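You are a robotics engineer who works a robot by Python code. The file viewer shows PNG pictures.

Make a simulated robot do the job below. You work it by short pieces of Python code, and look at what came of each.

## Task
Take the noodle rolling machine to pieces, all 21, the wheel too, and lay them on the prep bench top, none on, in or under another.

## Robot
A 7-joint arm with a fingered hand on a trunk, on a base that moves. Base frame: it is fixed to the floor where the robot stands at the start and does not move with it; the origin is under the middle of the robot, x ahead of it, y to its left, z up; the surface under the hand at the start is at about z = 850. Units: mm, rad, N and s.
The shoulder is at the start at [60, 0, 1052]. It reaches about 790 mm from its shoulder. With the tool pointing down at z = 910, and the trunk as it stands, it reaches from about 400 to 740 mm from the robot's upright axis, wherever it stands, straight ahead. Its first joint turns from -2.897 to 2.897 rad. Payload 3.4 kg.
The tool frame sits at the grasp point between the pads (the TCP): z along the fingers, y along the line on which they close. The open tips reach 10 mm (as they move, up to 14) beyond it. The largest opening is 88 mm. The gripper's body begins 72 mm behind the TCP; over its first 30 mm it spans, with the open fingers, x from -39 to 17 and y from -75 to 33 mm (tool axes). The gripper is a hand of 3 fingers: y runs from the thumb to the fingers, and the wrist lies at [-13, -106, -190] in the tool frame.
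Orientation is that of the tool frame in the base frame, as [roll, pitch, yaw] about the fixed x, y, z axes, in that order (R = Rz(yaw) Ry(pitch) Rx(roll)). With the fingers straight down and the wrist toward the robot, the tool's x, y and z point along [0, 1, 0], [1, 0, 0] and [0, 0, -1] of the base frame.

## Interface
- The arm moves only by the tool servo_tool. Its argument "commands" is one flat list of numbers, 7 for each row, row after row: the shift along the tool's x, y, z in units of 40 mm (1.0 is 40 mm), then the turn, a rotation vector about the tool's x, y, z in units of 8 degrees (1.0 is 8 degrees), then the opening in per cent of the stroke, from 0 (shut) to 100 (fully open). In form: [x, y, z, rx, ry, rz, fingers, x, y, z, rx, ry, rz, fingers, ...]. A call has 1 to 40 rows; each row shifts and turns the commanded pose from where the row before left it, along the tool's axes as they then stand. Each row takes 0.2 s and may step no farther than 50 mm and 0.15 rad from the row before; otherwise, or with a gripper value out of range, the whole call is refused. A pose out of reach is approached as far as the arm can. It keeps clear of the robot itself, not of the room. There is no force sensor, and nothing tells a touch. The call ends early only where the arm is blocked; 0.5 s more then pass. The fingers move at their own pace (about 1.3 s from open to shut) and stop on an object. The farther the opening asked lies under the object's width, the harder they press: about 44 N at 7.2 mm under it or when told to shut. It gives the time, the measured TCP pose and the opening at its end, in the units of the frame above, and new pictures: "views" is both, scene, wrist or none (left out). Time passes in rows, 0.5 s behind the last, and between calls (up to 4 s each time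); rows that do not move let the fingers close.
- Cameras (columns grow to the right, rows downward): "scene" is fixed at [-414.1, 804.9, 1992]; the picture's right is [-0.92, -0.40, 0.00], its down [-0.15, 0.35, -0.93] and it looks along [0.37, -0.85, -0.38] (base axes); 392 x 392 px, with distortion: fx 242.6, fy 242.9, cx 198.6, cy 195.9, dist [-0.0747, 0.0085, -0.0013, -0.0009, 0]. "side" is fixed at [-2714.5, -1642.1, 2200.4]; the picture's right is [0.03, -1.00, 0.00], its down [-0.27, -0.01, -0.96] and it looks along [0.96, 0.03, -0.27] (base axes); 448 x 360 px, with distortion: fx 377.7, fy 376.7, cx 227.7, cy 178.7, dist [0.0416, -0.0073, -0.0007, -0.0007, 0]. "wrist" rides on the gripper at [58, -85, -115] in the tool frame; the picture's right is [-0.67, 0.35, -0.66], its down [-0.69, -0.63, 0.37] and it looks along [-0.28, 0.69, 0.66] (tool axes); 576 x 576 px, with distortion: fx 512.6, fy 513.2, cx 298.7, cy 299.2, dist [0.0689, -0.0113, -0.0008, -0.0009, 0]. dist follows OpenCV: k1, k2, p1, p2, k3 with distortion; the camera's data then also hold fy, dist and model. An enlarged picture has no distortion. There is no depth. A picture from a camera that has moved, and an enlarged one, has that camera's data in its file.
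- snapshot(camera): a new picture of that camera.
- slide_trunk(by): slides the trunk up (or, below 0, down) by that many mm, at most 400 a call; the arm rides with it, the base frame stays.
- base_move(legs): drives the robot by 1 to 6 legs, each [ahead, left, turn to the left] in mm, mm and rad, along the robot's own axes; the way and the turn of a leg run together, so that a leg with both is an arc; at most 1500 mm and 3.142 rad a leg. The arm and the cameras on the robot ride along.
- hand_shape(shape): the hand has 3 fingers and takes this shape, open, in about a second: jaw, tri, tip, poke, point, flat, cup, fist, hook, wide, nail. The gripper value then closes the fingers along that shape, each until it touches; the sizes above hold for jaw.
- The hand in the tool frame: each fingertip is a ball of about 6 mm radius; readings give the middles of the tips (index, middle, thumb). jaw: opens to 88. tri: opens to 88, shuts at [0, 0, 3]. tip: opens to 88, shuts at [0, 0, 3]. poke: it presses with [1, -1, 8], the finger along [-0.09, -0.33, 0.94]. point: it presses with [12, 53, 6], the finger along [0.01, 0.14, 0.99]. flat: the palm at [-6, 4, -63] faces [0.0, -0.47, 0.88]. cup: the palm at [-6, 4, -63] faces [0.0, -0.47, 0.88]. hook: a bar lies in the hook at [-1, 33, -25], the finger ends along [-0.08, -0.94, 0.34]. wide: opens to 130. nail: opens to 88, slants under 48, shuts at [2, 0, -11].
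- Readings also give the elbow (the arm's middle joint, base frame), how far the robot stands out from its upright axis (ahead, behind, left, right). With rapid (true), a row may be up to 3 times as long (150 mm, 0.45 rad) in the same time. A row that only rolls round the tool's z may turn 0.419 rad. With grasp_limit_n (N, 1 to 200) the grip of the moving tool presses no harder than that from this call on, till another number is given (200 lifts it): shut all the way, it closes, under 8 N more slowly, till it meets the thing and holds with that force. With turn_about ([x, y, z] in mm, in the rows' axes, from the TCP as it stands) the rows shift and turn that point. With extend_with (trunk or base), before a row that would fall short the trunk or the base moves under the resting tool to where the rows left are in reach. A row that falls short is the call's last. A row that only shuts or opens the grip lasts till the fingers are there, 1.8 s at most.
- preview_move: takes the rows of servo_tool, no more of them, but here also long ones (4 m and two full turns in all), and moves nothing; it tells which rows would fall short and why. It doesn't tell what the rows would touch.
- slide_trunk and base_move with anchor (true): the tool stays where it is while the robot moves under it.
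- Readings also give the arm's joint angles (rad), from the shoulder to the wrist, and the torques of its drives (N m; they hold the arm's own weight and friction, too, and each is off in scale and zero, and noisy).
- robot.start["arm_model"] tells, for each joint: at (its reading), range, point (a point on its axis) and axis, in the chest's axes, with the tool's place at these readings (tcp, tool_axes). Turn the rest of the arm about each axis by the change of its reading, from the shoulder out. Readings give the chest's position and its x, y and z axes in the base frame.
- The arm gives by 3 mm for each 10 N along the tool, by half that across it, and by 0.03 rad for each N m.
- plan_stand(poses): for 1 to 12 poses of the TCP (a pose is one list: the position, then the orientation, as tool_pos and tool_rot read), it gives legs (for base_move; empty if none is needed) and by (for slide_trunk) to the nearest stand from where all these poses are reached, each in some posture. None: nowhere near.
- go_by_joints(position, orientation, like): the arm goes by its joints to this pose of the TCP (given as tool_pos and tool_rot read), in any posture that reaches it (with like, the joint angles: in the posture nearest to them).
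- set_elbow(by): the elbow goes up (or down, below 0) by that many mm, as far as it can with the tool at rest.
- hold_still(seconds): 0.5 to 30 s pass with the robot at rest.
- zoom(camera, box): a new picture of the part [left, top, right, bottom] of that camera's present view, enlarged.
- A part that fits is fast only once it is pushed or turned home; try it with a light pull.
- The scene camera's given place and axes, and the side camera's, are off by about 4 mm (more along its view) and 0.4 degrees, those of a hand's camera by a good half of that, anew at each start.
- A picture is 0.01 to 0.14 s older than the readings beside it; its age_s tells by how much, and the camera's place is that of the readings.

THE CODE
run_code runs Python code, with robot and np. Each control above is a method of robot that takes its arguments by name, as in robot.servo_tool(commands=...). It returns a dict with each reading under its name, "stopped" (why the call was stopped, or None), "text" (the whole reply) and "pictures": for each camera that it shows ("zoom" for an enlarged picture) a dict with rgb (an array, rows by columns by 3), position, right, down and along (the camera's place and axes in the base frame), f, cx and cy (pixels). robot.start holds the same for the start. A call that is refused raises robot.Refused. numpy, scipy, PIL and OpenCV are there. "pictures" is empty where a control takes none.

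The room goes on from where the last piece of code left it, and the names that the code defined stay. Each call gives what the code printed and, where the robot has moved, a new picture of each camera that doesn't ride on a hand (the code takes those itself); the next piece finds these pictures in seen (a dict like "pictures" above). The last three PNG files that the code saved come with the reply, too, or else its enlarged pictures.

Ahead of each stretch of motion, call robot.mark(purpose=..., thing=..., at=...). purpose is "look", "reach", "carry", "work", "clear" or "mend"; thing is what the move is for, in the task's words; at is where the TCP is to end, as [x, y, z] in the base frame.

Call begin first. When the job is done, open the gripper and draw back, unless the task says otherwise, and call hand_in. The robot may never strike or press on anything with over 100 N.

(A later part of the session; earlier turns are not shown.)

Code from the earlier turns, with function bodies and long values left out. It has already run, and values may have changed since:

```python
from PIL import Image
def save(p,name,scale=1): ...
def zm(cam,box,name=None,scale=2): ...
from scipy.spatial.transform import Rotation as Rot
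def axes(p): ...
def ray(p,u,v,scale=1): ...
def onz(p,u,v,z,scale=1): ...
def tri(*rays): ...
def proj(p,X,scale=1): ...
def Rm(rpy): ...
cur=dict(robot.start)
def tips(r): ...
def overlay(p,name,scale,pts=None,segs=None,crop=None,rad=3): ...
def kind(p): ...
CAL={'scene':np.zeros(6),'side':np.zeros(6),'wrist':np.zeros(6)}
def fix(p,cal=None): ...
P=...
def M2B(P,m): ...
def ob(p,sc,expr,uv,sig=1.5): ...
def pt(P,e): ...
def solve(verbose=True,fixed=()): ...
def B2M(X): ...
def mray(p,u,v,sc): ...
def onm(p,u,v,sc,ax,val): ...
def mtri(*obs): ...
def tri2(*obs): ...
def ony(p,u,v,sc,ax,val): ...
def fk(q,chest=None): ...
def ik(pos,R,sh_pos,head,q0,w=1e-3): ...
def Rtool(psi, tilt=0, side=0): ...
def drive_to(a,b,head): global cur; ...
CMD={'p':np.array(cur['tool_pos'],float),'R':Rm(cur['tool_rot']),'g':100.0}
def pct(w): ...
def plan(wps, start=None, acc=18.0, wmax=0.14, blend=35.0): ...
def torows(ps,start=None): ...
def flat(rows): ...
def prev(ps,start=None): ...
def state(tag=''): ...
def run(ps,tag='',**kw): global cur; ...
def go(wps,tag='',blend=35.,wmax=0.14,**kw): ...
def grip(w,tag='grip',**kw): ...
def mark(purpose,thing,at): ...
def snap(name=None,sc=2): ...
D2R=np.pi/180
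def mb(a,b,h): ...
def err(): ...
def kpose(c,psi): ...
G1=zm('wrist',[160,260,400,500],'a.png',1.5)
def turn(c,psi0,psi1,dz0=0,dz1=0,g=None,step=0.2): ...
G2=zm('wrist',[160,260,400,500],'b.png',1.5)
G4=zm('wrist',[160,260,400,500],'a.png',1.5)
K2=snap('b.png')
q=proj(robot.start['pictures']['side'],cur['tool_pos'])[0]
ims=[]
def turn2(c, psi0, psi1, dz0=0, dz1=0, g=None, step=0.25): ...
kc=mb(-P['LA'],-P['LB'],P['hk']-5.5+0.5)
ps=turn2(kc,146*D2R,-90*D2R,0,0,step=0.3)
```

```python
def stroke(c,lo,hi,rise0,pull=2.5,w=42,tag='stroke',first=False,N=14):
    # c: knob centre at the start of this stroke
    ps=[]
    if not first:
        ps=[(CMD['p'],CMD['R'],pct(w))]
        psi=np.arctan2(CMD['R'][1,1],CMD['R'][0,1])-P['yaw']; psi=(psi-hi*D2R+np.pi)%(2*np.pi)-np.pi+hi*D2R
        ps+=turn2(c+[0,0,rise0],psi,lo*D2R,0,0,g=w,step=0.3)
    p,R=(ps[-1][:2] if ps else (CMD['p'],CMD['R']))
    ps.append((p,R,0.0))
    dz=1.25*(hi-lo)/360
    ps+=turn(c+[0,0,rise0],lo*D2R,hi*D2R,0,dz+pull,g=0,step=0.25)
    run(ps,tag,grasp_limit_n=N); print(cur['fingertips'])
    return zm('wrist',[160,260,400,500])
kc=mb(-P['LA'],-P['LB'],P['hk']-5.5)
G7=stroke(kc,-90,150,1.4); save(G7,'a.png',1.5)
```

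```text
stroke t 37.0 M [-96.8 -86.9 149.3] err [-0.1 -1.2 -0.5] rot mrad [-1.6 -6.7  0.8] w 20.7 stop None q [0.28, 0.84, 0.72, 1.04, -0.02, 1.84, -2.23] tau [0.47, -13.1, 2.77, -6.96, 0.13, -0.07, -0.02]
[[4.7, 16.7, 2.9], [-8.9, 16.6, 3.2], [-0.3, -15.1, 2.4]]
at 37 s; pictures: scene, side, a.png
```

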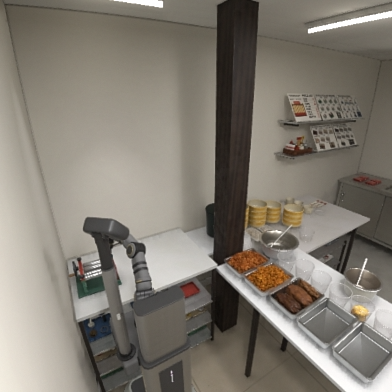

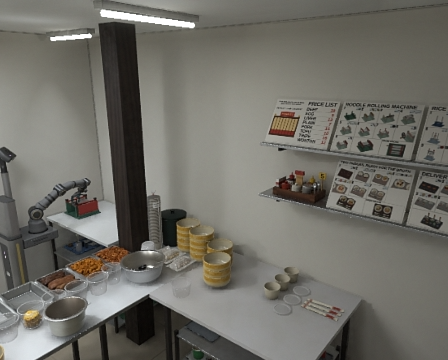

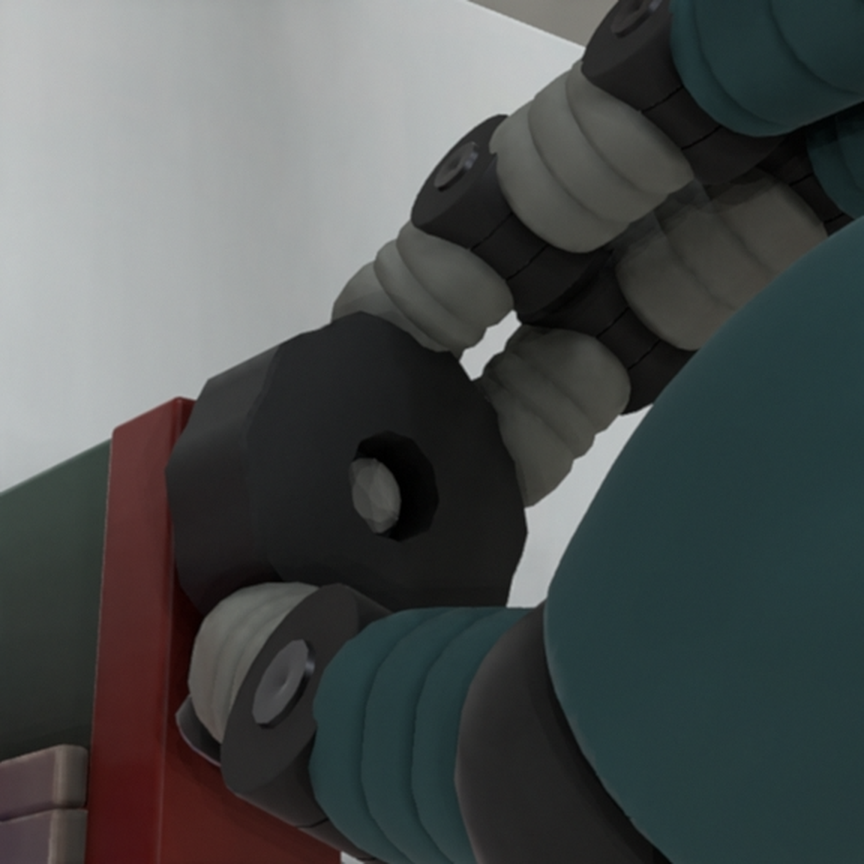

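```python
G8=stroke(kc,-90,150,2.0); save(G8,'a.png',1.5)
```

```text
stroke t 47.1 M [-96.8 -86.3 148. ] err [-0.1 -0.5 -2.4] rot mrad [ 5.5 -2.5 -4.2] w 18.3 stop None q [0.3, 0.85, 0.76, 1.04, -0.04, 1.84, -2.21] tau [0.61, -12.55, 2.52, -6.54, -0.09, -0.06, -0.02]
[[5.2, 17.1, 3.9], [-8.5, 14.8, 2.9], [-0.1, -16.2, 1.7]]
at 47 s; pictures: scene, side, a.png
```

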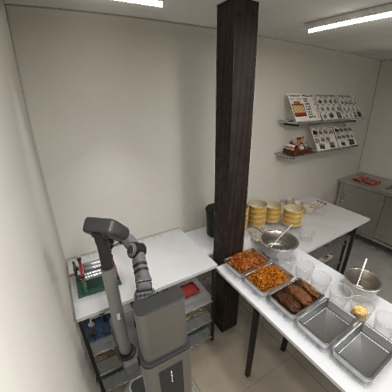

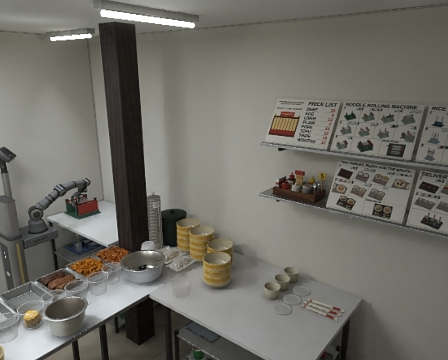

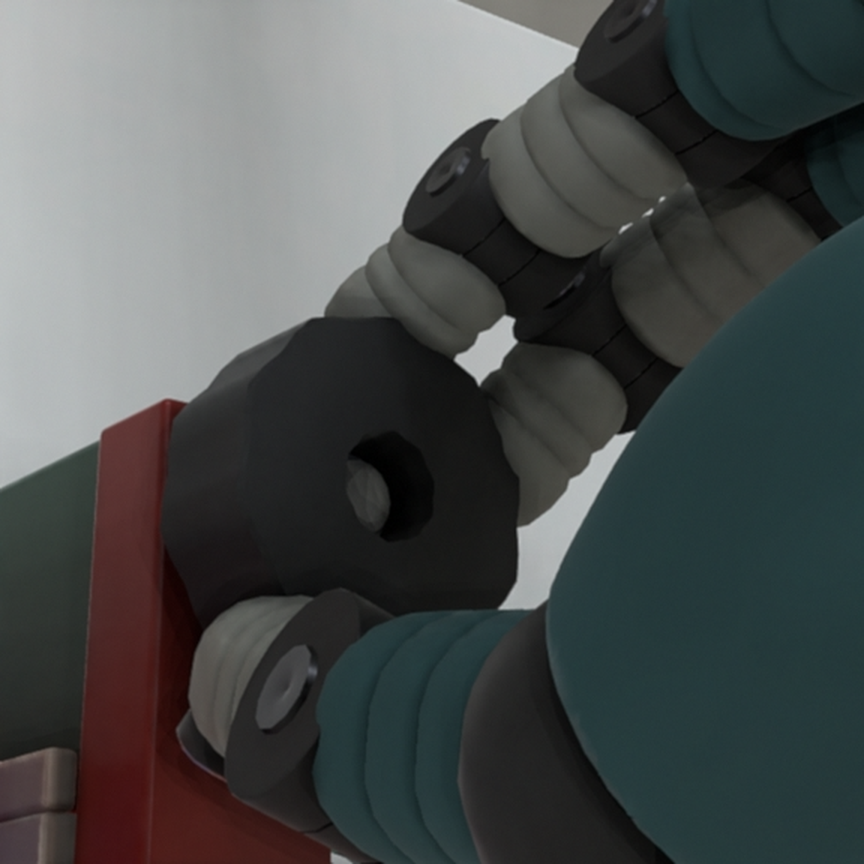

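```python
G9=stroke(kc,-90,150,2.6); save(G9,'a.png',1.5)
```

```text
stroke t 57.3 M [-99.1 -85.9 149.3] err [-2.4 -0.1 -1.7] rot mrad [ 2.3 -2.   0.8] w 17.4 stop None q [0.33, 0.87, 0.82, 1.04, -0.08, 1.84, -2.19] tau [-0.48, -13.31, 4.34, -6.3, 0.67, -1.17, -0.18]
[[4.9, 15.2, 4.2], [-9.2, 14.9, 2.8], [1.0, -17.5, 1.9]]
at 57 s; pictures: scene, side, a.png
```

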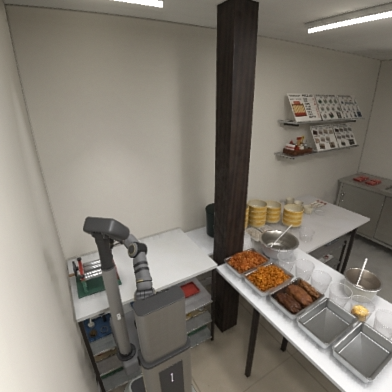

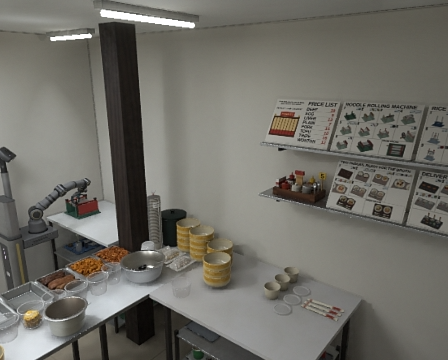

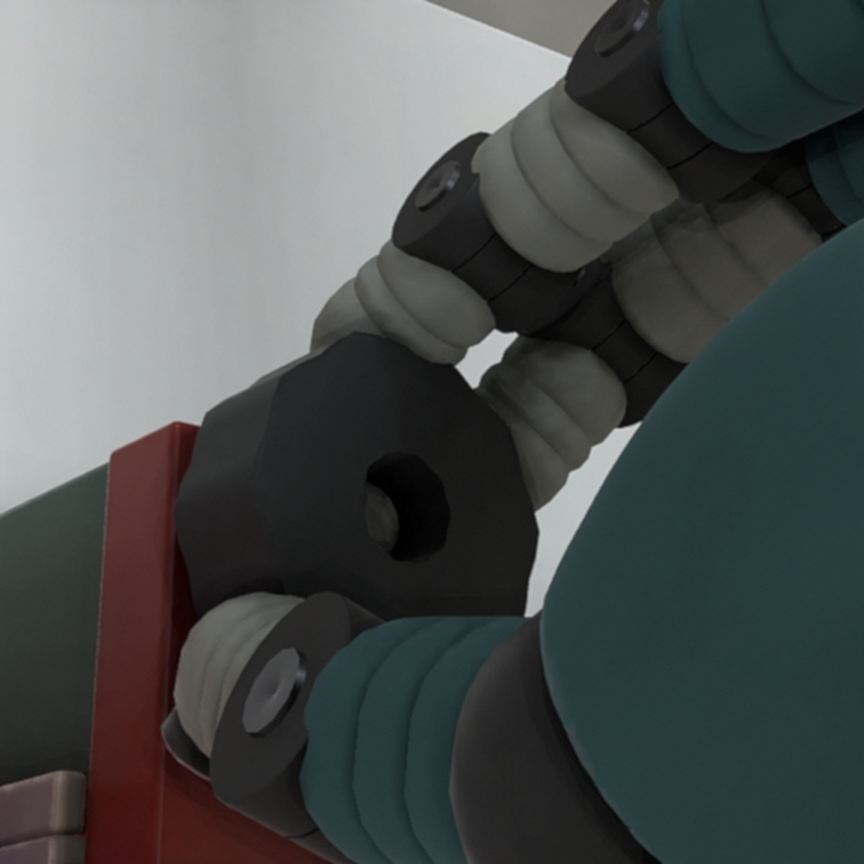

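```python
G10=stroke(kc,-90,150,3.5); save(G10,'a.png',1.5)
KS=zm('side',[70,192,100,216],'c.png',2)
```

```text
stroke t 67.4 M [-96.7 -84.4 150. ] err [-0.   1.3 -1.9] rot mrad [-1.4  1.5  2.8] w 19.0 stop None q [0.35, 0.89, 0.87, 1.03, -0.12, 1.85, -2.16] tau [0.54, -12.93, 2.93, -6.29, 0.05, 0.06, 0.0]
[[6.5, 17.1, 2.8], [-10.5, 14.1, 2.9], [-0.1, -16.3, 2.2]]
at 67 s; pictures: scene, side, a.png, c.png
```

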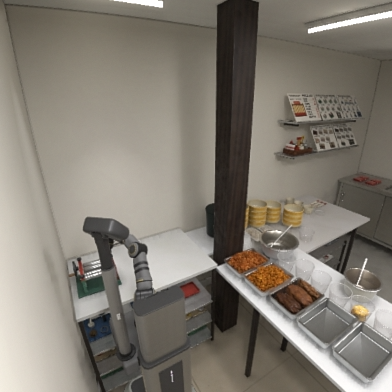

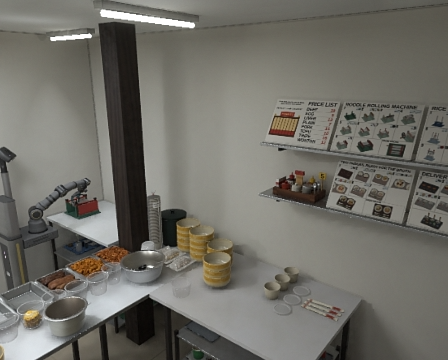

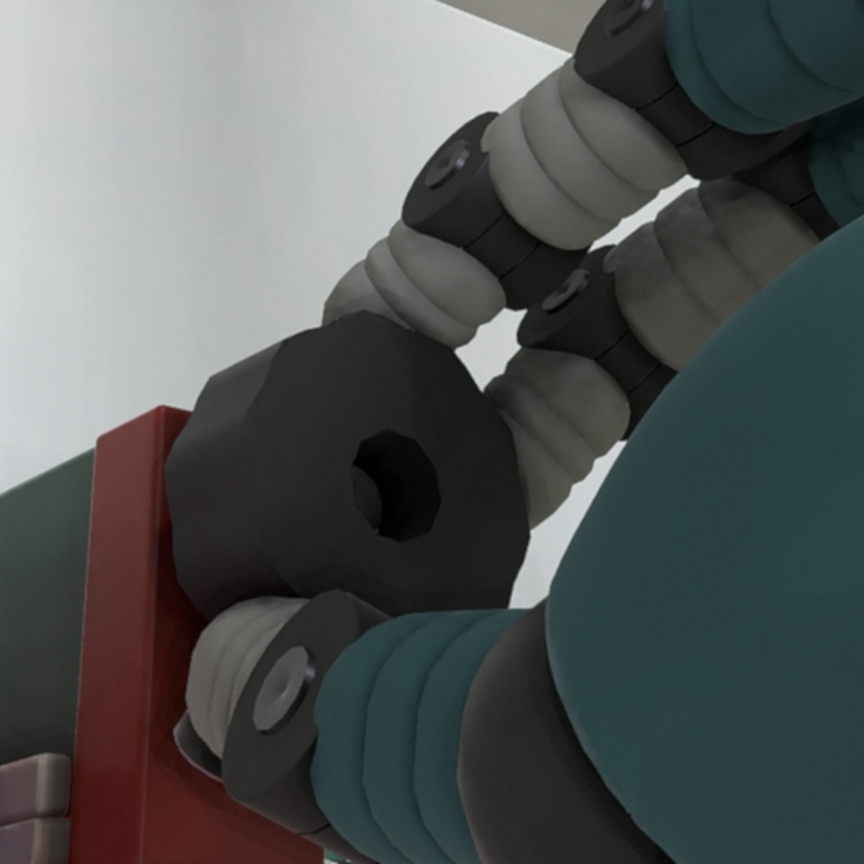

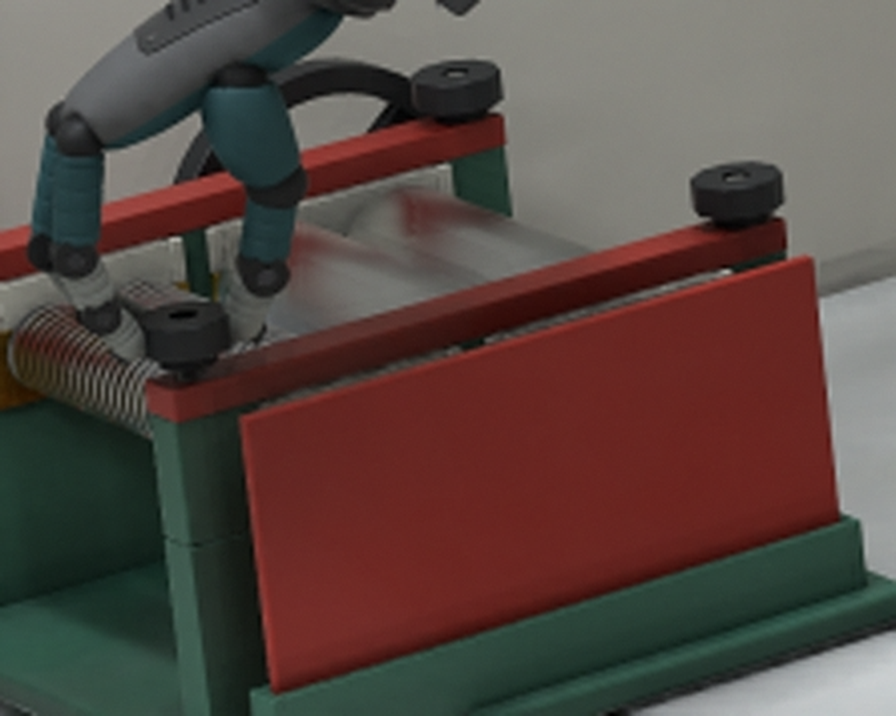

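```python
def Rpoke(psi,frac=1.0):
    f=np.array([-0.09,-0.33,0.94]); f/=np.linalg.norm(f); ax=np.cross(f,[0,0,1.]); ang=np.arcsin(np.linalg.norm(ax))
    return Rtool(psi)@Rot.from_rotvec(ax/np.linalg.norm(ax)*ang*frac).as_matrix()
mark('work','front right knob',kc+[0,0,40])
ps=[(CMD['p'],CMD['R'],pct(50))]
st=dict(CMD); st['g']=pct(50)
pA=mb(-P['LA'],-P['LB'],180); pB=mb(-P['LA']-24,-P['LB']-6,185)
ps+=plan([(pA,Rtool(120*D2R),60,25),(pB,Rpoke(14*D2R),70,25)],start=st,wmax=0.145)
print(len(ps),prev(ps)); run(ps)
cur=robot.hand_shape(shape='poke'); CMD['g']=100.; print(cur['text'])
K3=snap('a.png'); overlay(fix(K3),'a.png',2,tips(cur))
KS=zm('side',[55,175,100,211]); overlay(fix(KS),'c.png',2.2,tips(cur))
```

```text
20 every row is in reach
fingertips at the last pose, as now bent (base frame): [[587.0, -90.0, 1041.0], [579.0, -104.0, 1038.0], [556.0, -83.0, 1030.0]]
 t 72.9 M [-122.2  -90.7  185.3] err [-0.8  1.   0.3] rot mrad [-3.3  0.2  7. ] w 70.0 stop None q [0.97, -0.55, 0.9, 2.42, 1.63, 0.58, -1.39] tau [-0.34, 0.44, -2.13, -4.95, 0.42, -0.15, 0.09]
time_s: 74.5
tool_pos: [569.2, -88.9, 1038.2]
tool_rot: [2.805, -0.087, 1.18]
width: 0.1
shape: poke
fingertips: [[1.9, 4.9, 3.7], [-7.6, -1.8, -34.8], [8.6, 1.4, -31.8]]
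joint angles: [0.967, -0.548, 0.904, 2.421, 1.634, 0.576, -1.386]
joint torques: [-0.07, 0.84, -2.22, -5.31, 0.3, -0.13, 0.06]
elbow: [232.0, 186.2, 1285.7]
trunk travel left (down, up): [-525.0, 65.0]
robot x, y, heading: [154.9, 101.3, -0.62]
stands out: [481.0, 271.0, 273.0, 281.0]
chest position: [154.0, 102.6, 1051.4]
chest axes: [[0.8119, -0.5838, 0.0007], [0.5838, 0.8119, -0.0008], [-0.0001, 0.001, 1.0]]
at 74 s; pictures: scene, side, a.png, c.png
```

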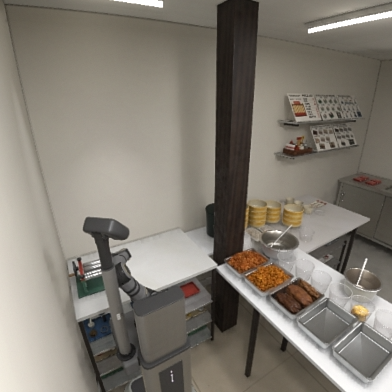

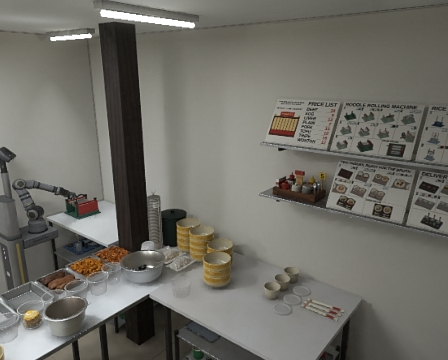

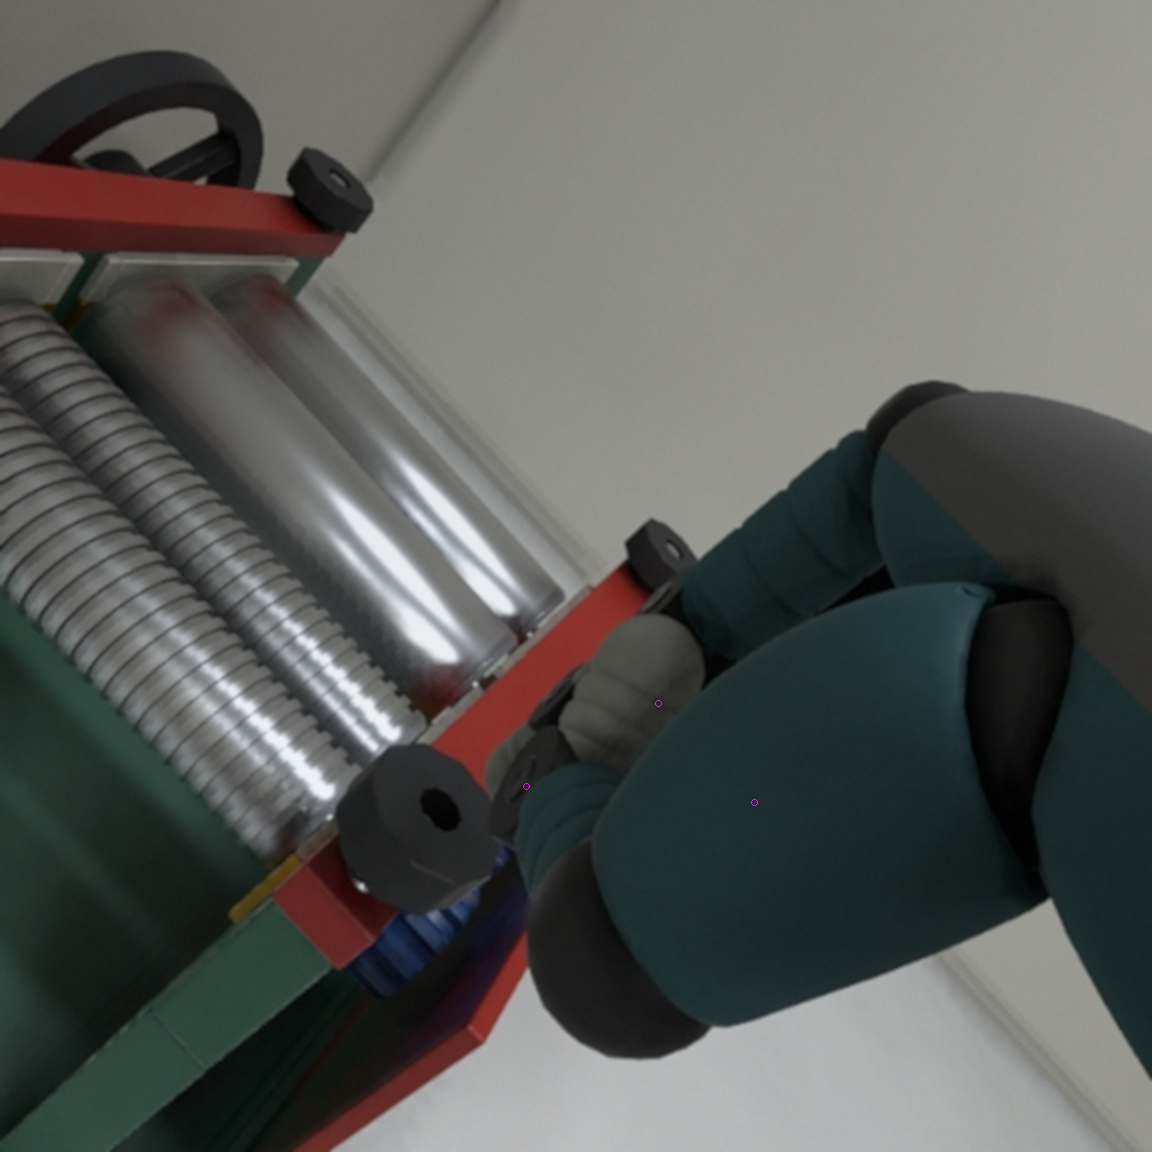

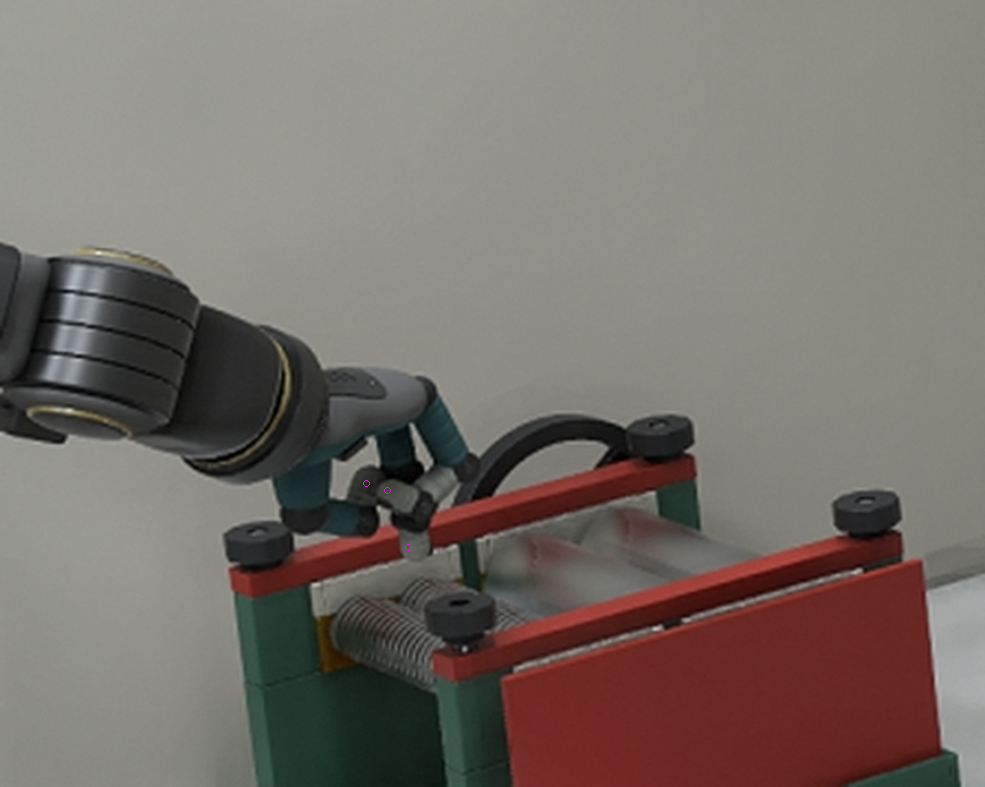

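```python
ob(K3,2,'LA,LB,hk',(339,178),2); ob(K3,2,'LA,-LB,hk',(674,550),2); ob(K3,2,'-LE,-LB+wb,hb0',(273,897),3); ob(K3,2,'-LE,-LB-wb,hb0',(337,969),3); ob(K3,2,'-LE,-LB-wb,hb1',(373,939),3); ob(K3,2,'gaF,gb,gh',(483,1043),4); ob(K3,2,'LE,LB-wb,hb0',(330,256),3)
solve(False); print({k:round(float(P[k]),3) for k in ['x0','y0','z0','yaw','LA','LB','hk']},CAL['wrist'])
def knob_h(p,u,v,sc,a,b):
    o,d=mray(p,u,v,sc); t=((np.array([a,b])-o[:2])@d[:2])/(d[:2]@d[:2]); x=o+t*d; return x-[a,b,P['hk']]
print('rise',knob_h(K3,441,809,2,-P['LA'],-P['LB']))
TIP=np.array([1.9,4.9,3.7])
def orbit(c,R,th0,n,z0,dzrev,rad=17.,k=16,lead=True):
    out=[]; m=int(round(n*k))
    for i in range(1,m+1):
        th=th0+2*np.pi*i/k; r=rad+(3.0 if (lead and i==1) else 0)
        out.append((c+[r*np.cos(th+P['yaw']),r*np.sin(th+P['yaw']),z0+dzrev*i/k]-R@TIP,R,100.))
    return out
kt=mb(-P['LA'],-P['LB'],P['hk']-4.0); Rp=Rpoke(14*D2R,0.4); th0=np.pi
s0=kt+[25*np.cos(th0+P['yaw']),25*np.sin(th0+P['yaw']),5.0]-Rp@TIP
ps=plan([(s0,Rp,None,16)])+orbit(kt,Rp,th0,2,5.0,1.5)
print(len(ps),prev(ps)); run(ps,'orbit'); print(cur['fingertips'])
K4=snap('a.png'); KS=zm('side',[70,192,100,216],'c.png',2)
```

```text
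{'x0': 721.704, 'y0': -90.906, 'z0': 853.89, 'yaw': -0.656, 'LA': 97.345, 'LB': 85.802, 'hk': 147.527} [ 2.5 -1.1  4.2  3.4 -5.8  2.6]
rise [0.1 1.3 5.3]
36 every row is in reach
fingertips at the last pose, as now bent (base frame): [[579.0, -89.0, 1005.0], [563.0, -94.0, 1042.0], [573.0, -80.0, 1040.0]]
orbit t 82.4 M [-120.7  -88.2  154.2] err [-1.7  0.8 -0.3] rot mrad [ 0.6 -0.7  6.2] w 0.1 stop None q [1.11, -0.46, 1.1, 2.3, 1.23, 0.53, -1.03] tau [0.09, 0.8, -2.16, -5.08, 0.19, -0.2, 0.09]
[[2.7, -1.7, 1.7], [-8.5, -3.6, -39.3], [5.5, -3.3, -32.8]]
at 82 s; pictures: scene, side, a.png, c.png
```

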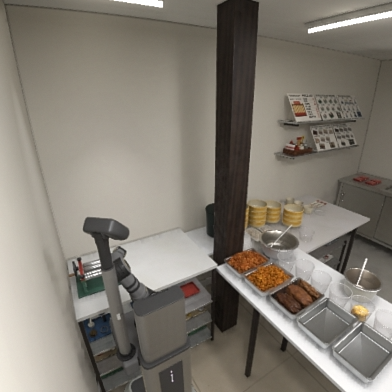

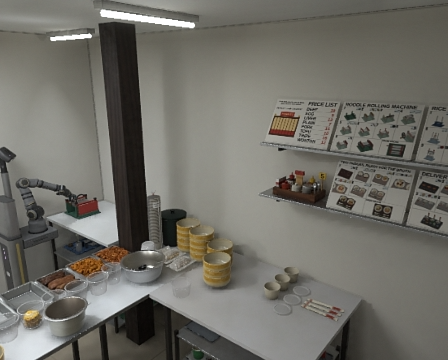

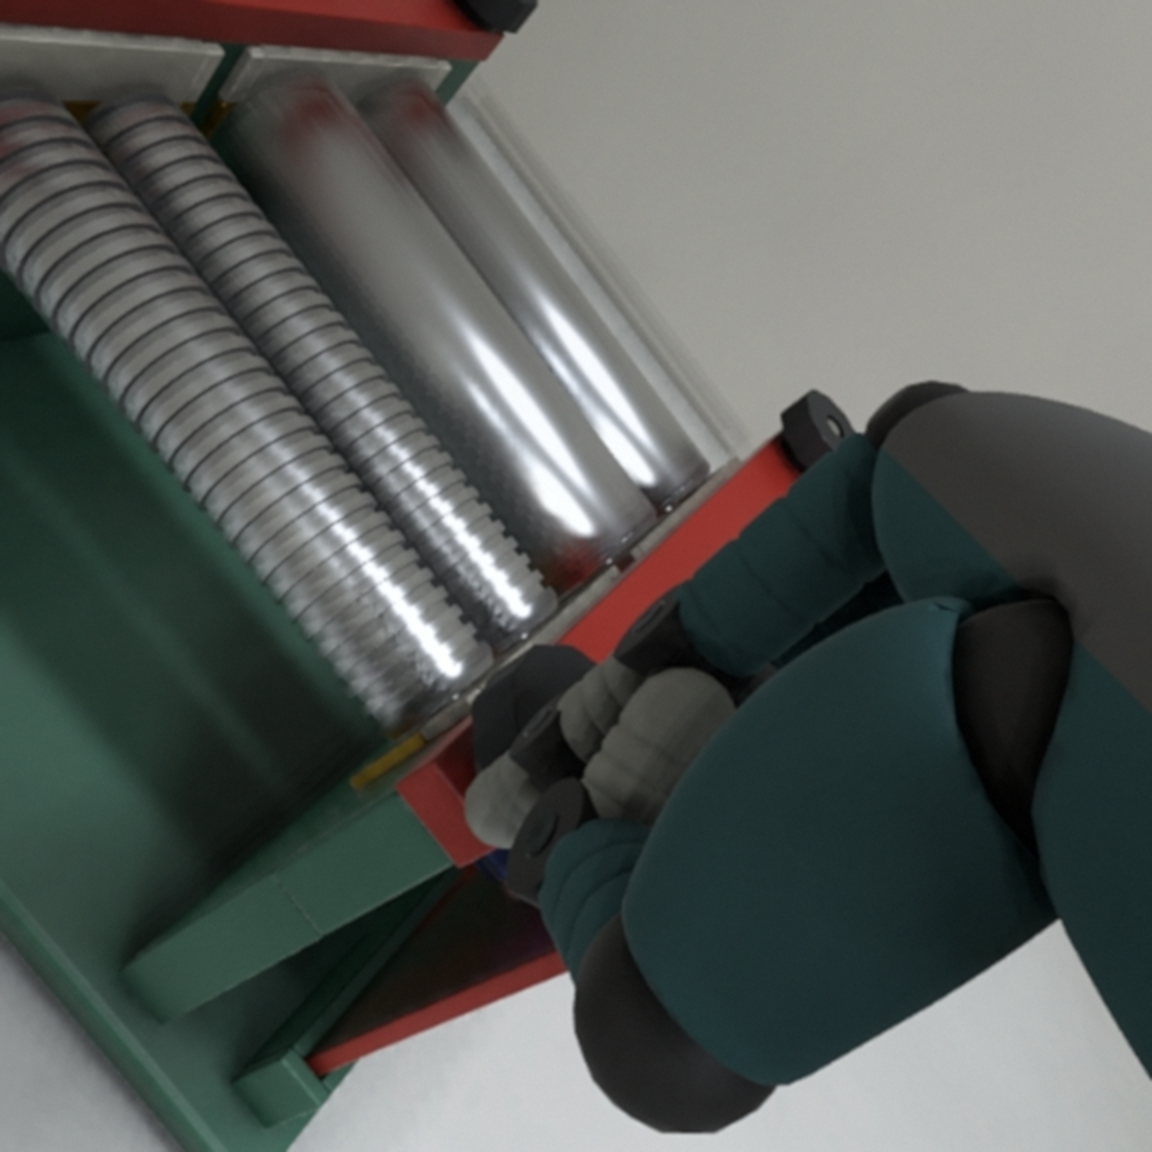

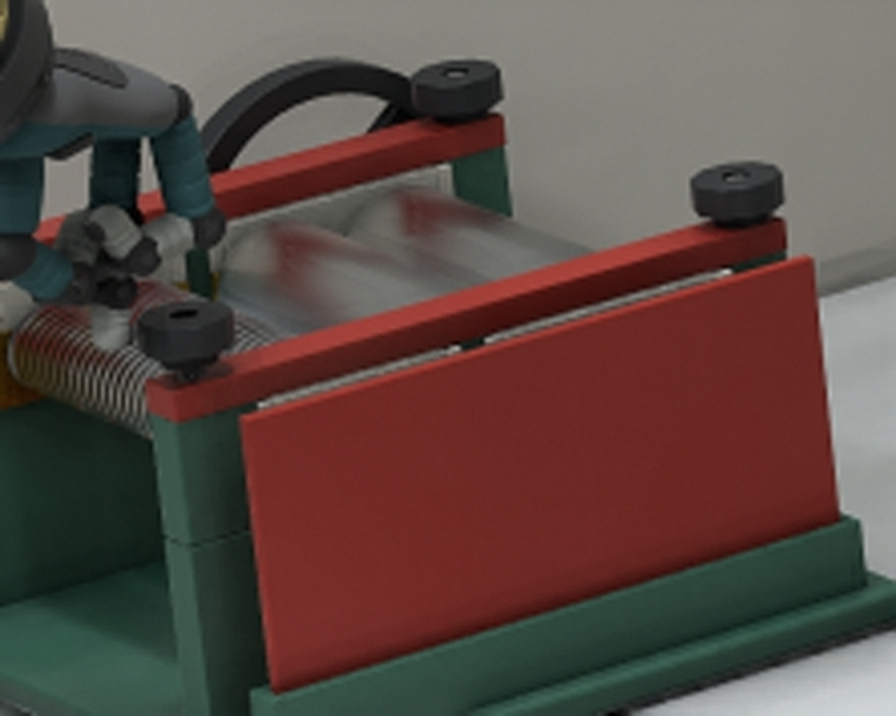

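```python
TIP=np.array([2.5,-1.2,1.9])
ims=[]
def kside():
    p=zm('side',[70,196,82,208]); return p
ims.append(kside()['rgb'])
ps=orbit(kt,Rp,th0,1,4.5,1.5,rad=16.5,lead=False)
for i in range(4):
    run(ps[4*i:4*i+4],'q%d'%i); t=B2M(tips(cur)[0])-[-P['LA'],-P['LB'],P['hk']]
    print(cur['fingertips'][0],'rel',t,'r',np.hypot(*t[:2]).round(1))
    ims.append(kside()['rgb'])
    if i==1: snap('b.png')
Image.fromarray(np.vstack([np.hstack(ims[:3]),np.hstack(ims[3:]+[ims[0]])])).save('a.png')
```

```text
q0 t 83.7 M [ -95.9 -104.3  150. ] err [-0.1  0.3 -0.3] rot mrad [ 0.6 -0.7  6.2] w 0.1 stop None q [1.25, -0.31, 1.23, 2.22, 1.15, 0.46, -1.05] tau [-0.54, 1.27, -0.8, -5.51, 0.26, 0.0, 0.14]
[1.4, 3.2, 3.5] rel [  4.6 -16.1  -0.5] r 16.8
q1 t 85.0 M [-79.6 -88.5 149. ] err [-0.3 -0.5 -1.7] rot mrad [-1.1  1.9  5.3] w 0.1 stop None q [1.42, -0.28, 1.44, 2.15, 1.07, 0.41, -0.94] tau [0.17, 1.63, -1.39, -5.52, 0.2, -0.37, 0.1]
[1.1, 0.8, 2.5] rel [18.5 -1.3 -0.8] r 18.5
q2 t 86.4 M [-97.1 -70.8 151.1] err [-1.3  0.8  0. ] rot mrad [-0.6 -0.   6.3] w 0.1 stop None q [1.25, -0.36, 1.31, 2.2, 1.13, 0.44, -0.92] tau [-0.44, 1.24, -2.29, -4.84, 0.14, -0.26, 0.09]
[1.1, 0.8, 2.5] rel [ 1.1 16.4  1.3] r 16.5
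q3 t 87.8 M [-114.   -87.2  151.9] err [-1.7  0.9  0.4] rot mrad [-1.1  1.9  5.3] w 0.1 stop None q [1.11, -0.39, 1.13, 2.28, 1.18, 0.48, -1.0] tau [0.0, 0.41, -2.44, -5.18, 0.12, -0.54, 0.05]
[1.8, -2.2, 1.0] rel [-19.1  -0.1   3.2] r 19.1
at 88 s; pictures: scene, side, b.png, a.png
```

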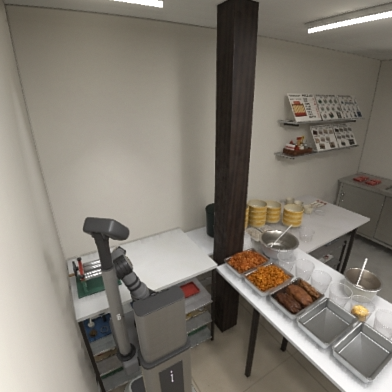

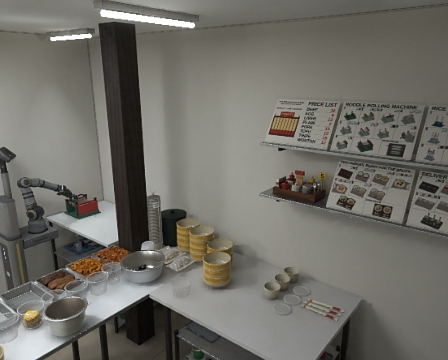

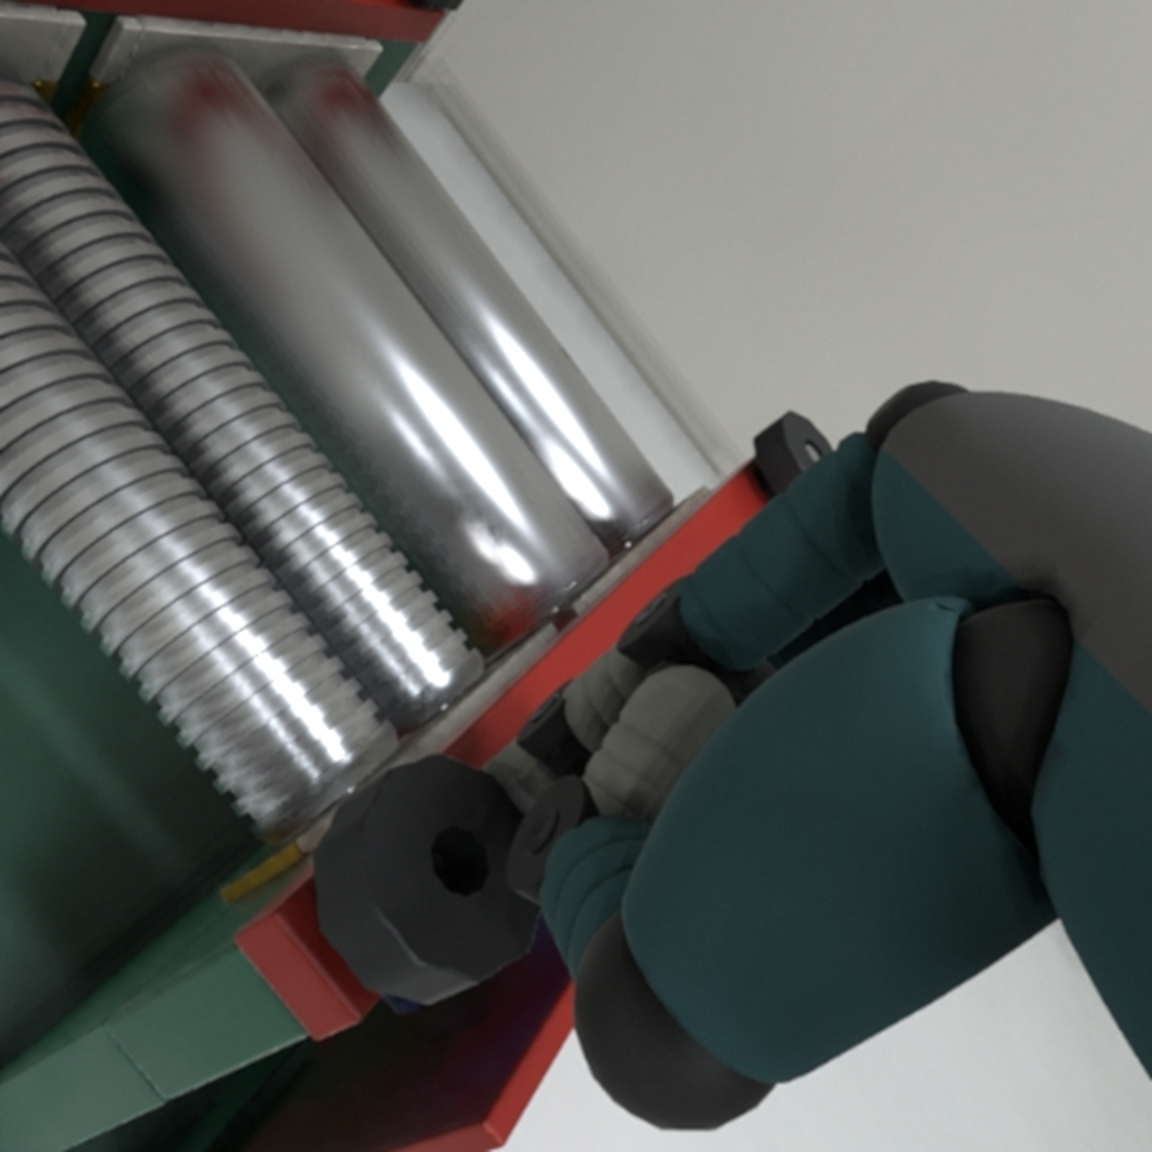

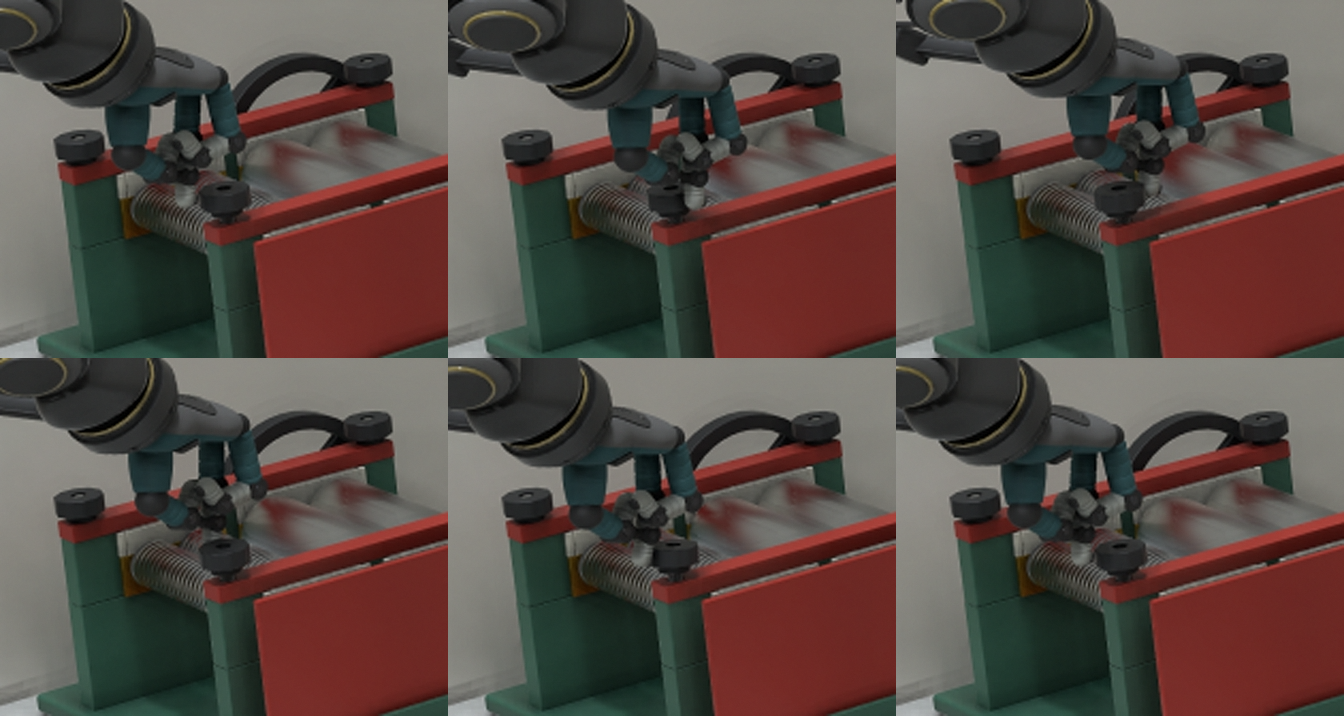

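```python
mark('reach','front right knob',kc+[0,0,8])
kc=mb(-P['LA'],-P['LB'],P['hk']-5.5)
p,R=kpose(kc+[0,0,5],-20*D2R)
go([(CMD['p']+[0,0,18]+(CMD['p']-kt)*[0.2,0.2,0],None,None,20),(p+[0,0,28],R,None,25)],'up')
cur=robot.hand_shape(shape='jaw'); CMD['g']=100.
go([(p+[0,0,12],R,48,10),(p,R,44,10)],'down')
grip(0,grasp_limit_n=14); print(cur['fingertips'])
G11=zm('wrist',[160,260,400,500],'a.png',1.5)
mark('work','front right knob',p+[0,0,6])
run(turn(kc+[0,0,5],-20*D2R,10*D2R,0,5,step=0.15),'lift'); print(cur['fingertips'])
G12=zm('wrist',[160,260,400,500],'b.png',1.5)
KS=zm('side',[70,192,100,216],'c.png',2)
```

```text
up t 89.8 M [-98.6 -84.3 177.6] err [-0.6  1.5 -0.4] rot mrad [-2.4 -0.8  3.1] w 0.1 stop None q [1.46, -0.95, 1.3, 1.98, 0.9, 0.89, 0.0] tau [0.38, 6.42, -4.92, -4.08, -0.06, -0.4, 0.1]
down t 92.2 M [-98.3 -85.3 150.1] err [-0.2  0.6  0.1] rot mrad [-2.4 -0.8  3.1] w 45.2 stop None q [1.46, -0.95, 1.37, 2.04, 0.94, 0.81, -0.01] tau [-0.13, 5.97, -4.87, -3.59, 0.03, -0.49, 0.06]
grip t 94.1 M [-97.9 -85.  150. ] err [ 0.1  0.9 -0. ] rot mrad [-2.4 -0.8  3.1] w 18.2 stop None q [1.46, -0.95, 1.37, 2.04, 0.94, 0.81, -0.01] tau [0.02, 6.11, -4.87, -3.15, -0.19, -0.27, 0.01]
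[[4.9, 14.8, 4.1], [-8.8, 15.0, 2.8], [0.7, -17.7, 2.9]]
lift t 95.7 M [-98.4 -83.9 153.9] err [-0.5  2.3 -1.1] rot mrad [-6.  -0.6  1.5] w 18.2 stop None q [1.42, -0.53, 1.39, 2.09, 0.97, 0.65, -0.68] tau [0.65, 3.73, -3.21, -4.85, -0.01, -0.39, -0.01]
[[5.7, 14.0, 3.3], [-8.8, 15.0, 2.8], [0.3, -17.2, 3.4]]
at 96 s; pictures: scene, side, a.png, b.png, c.png
```

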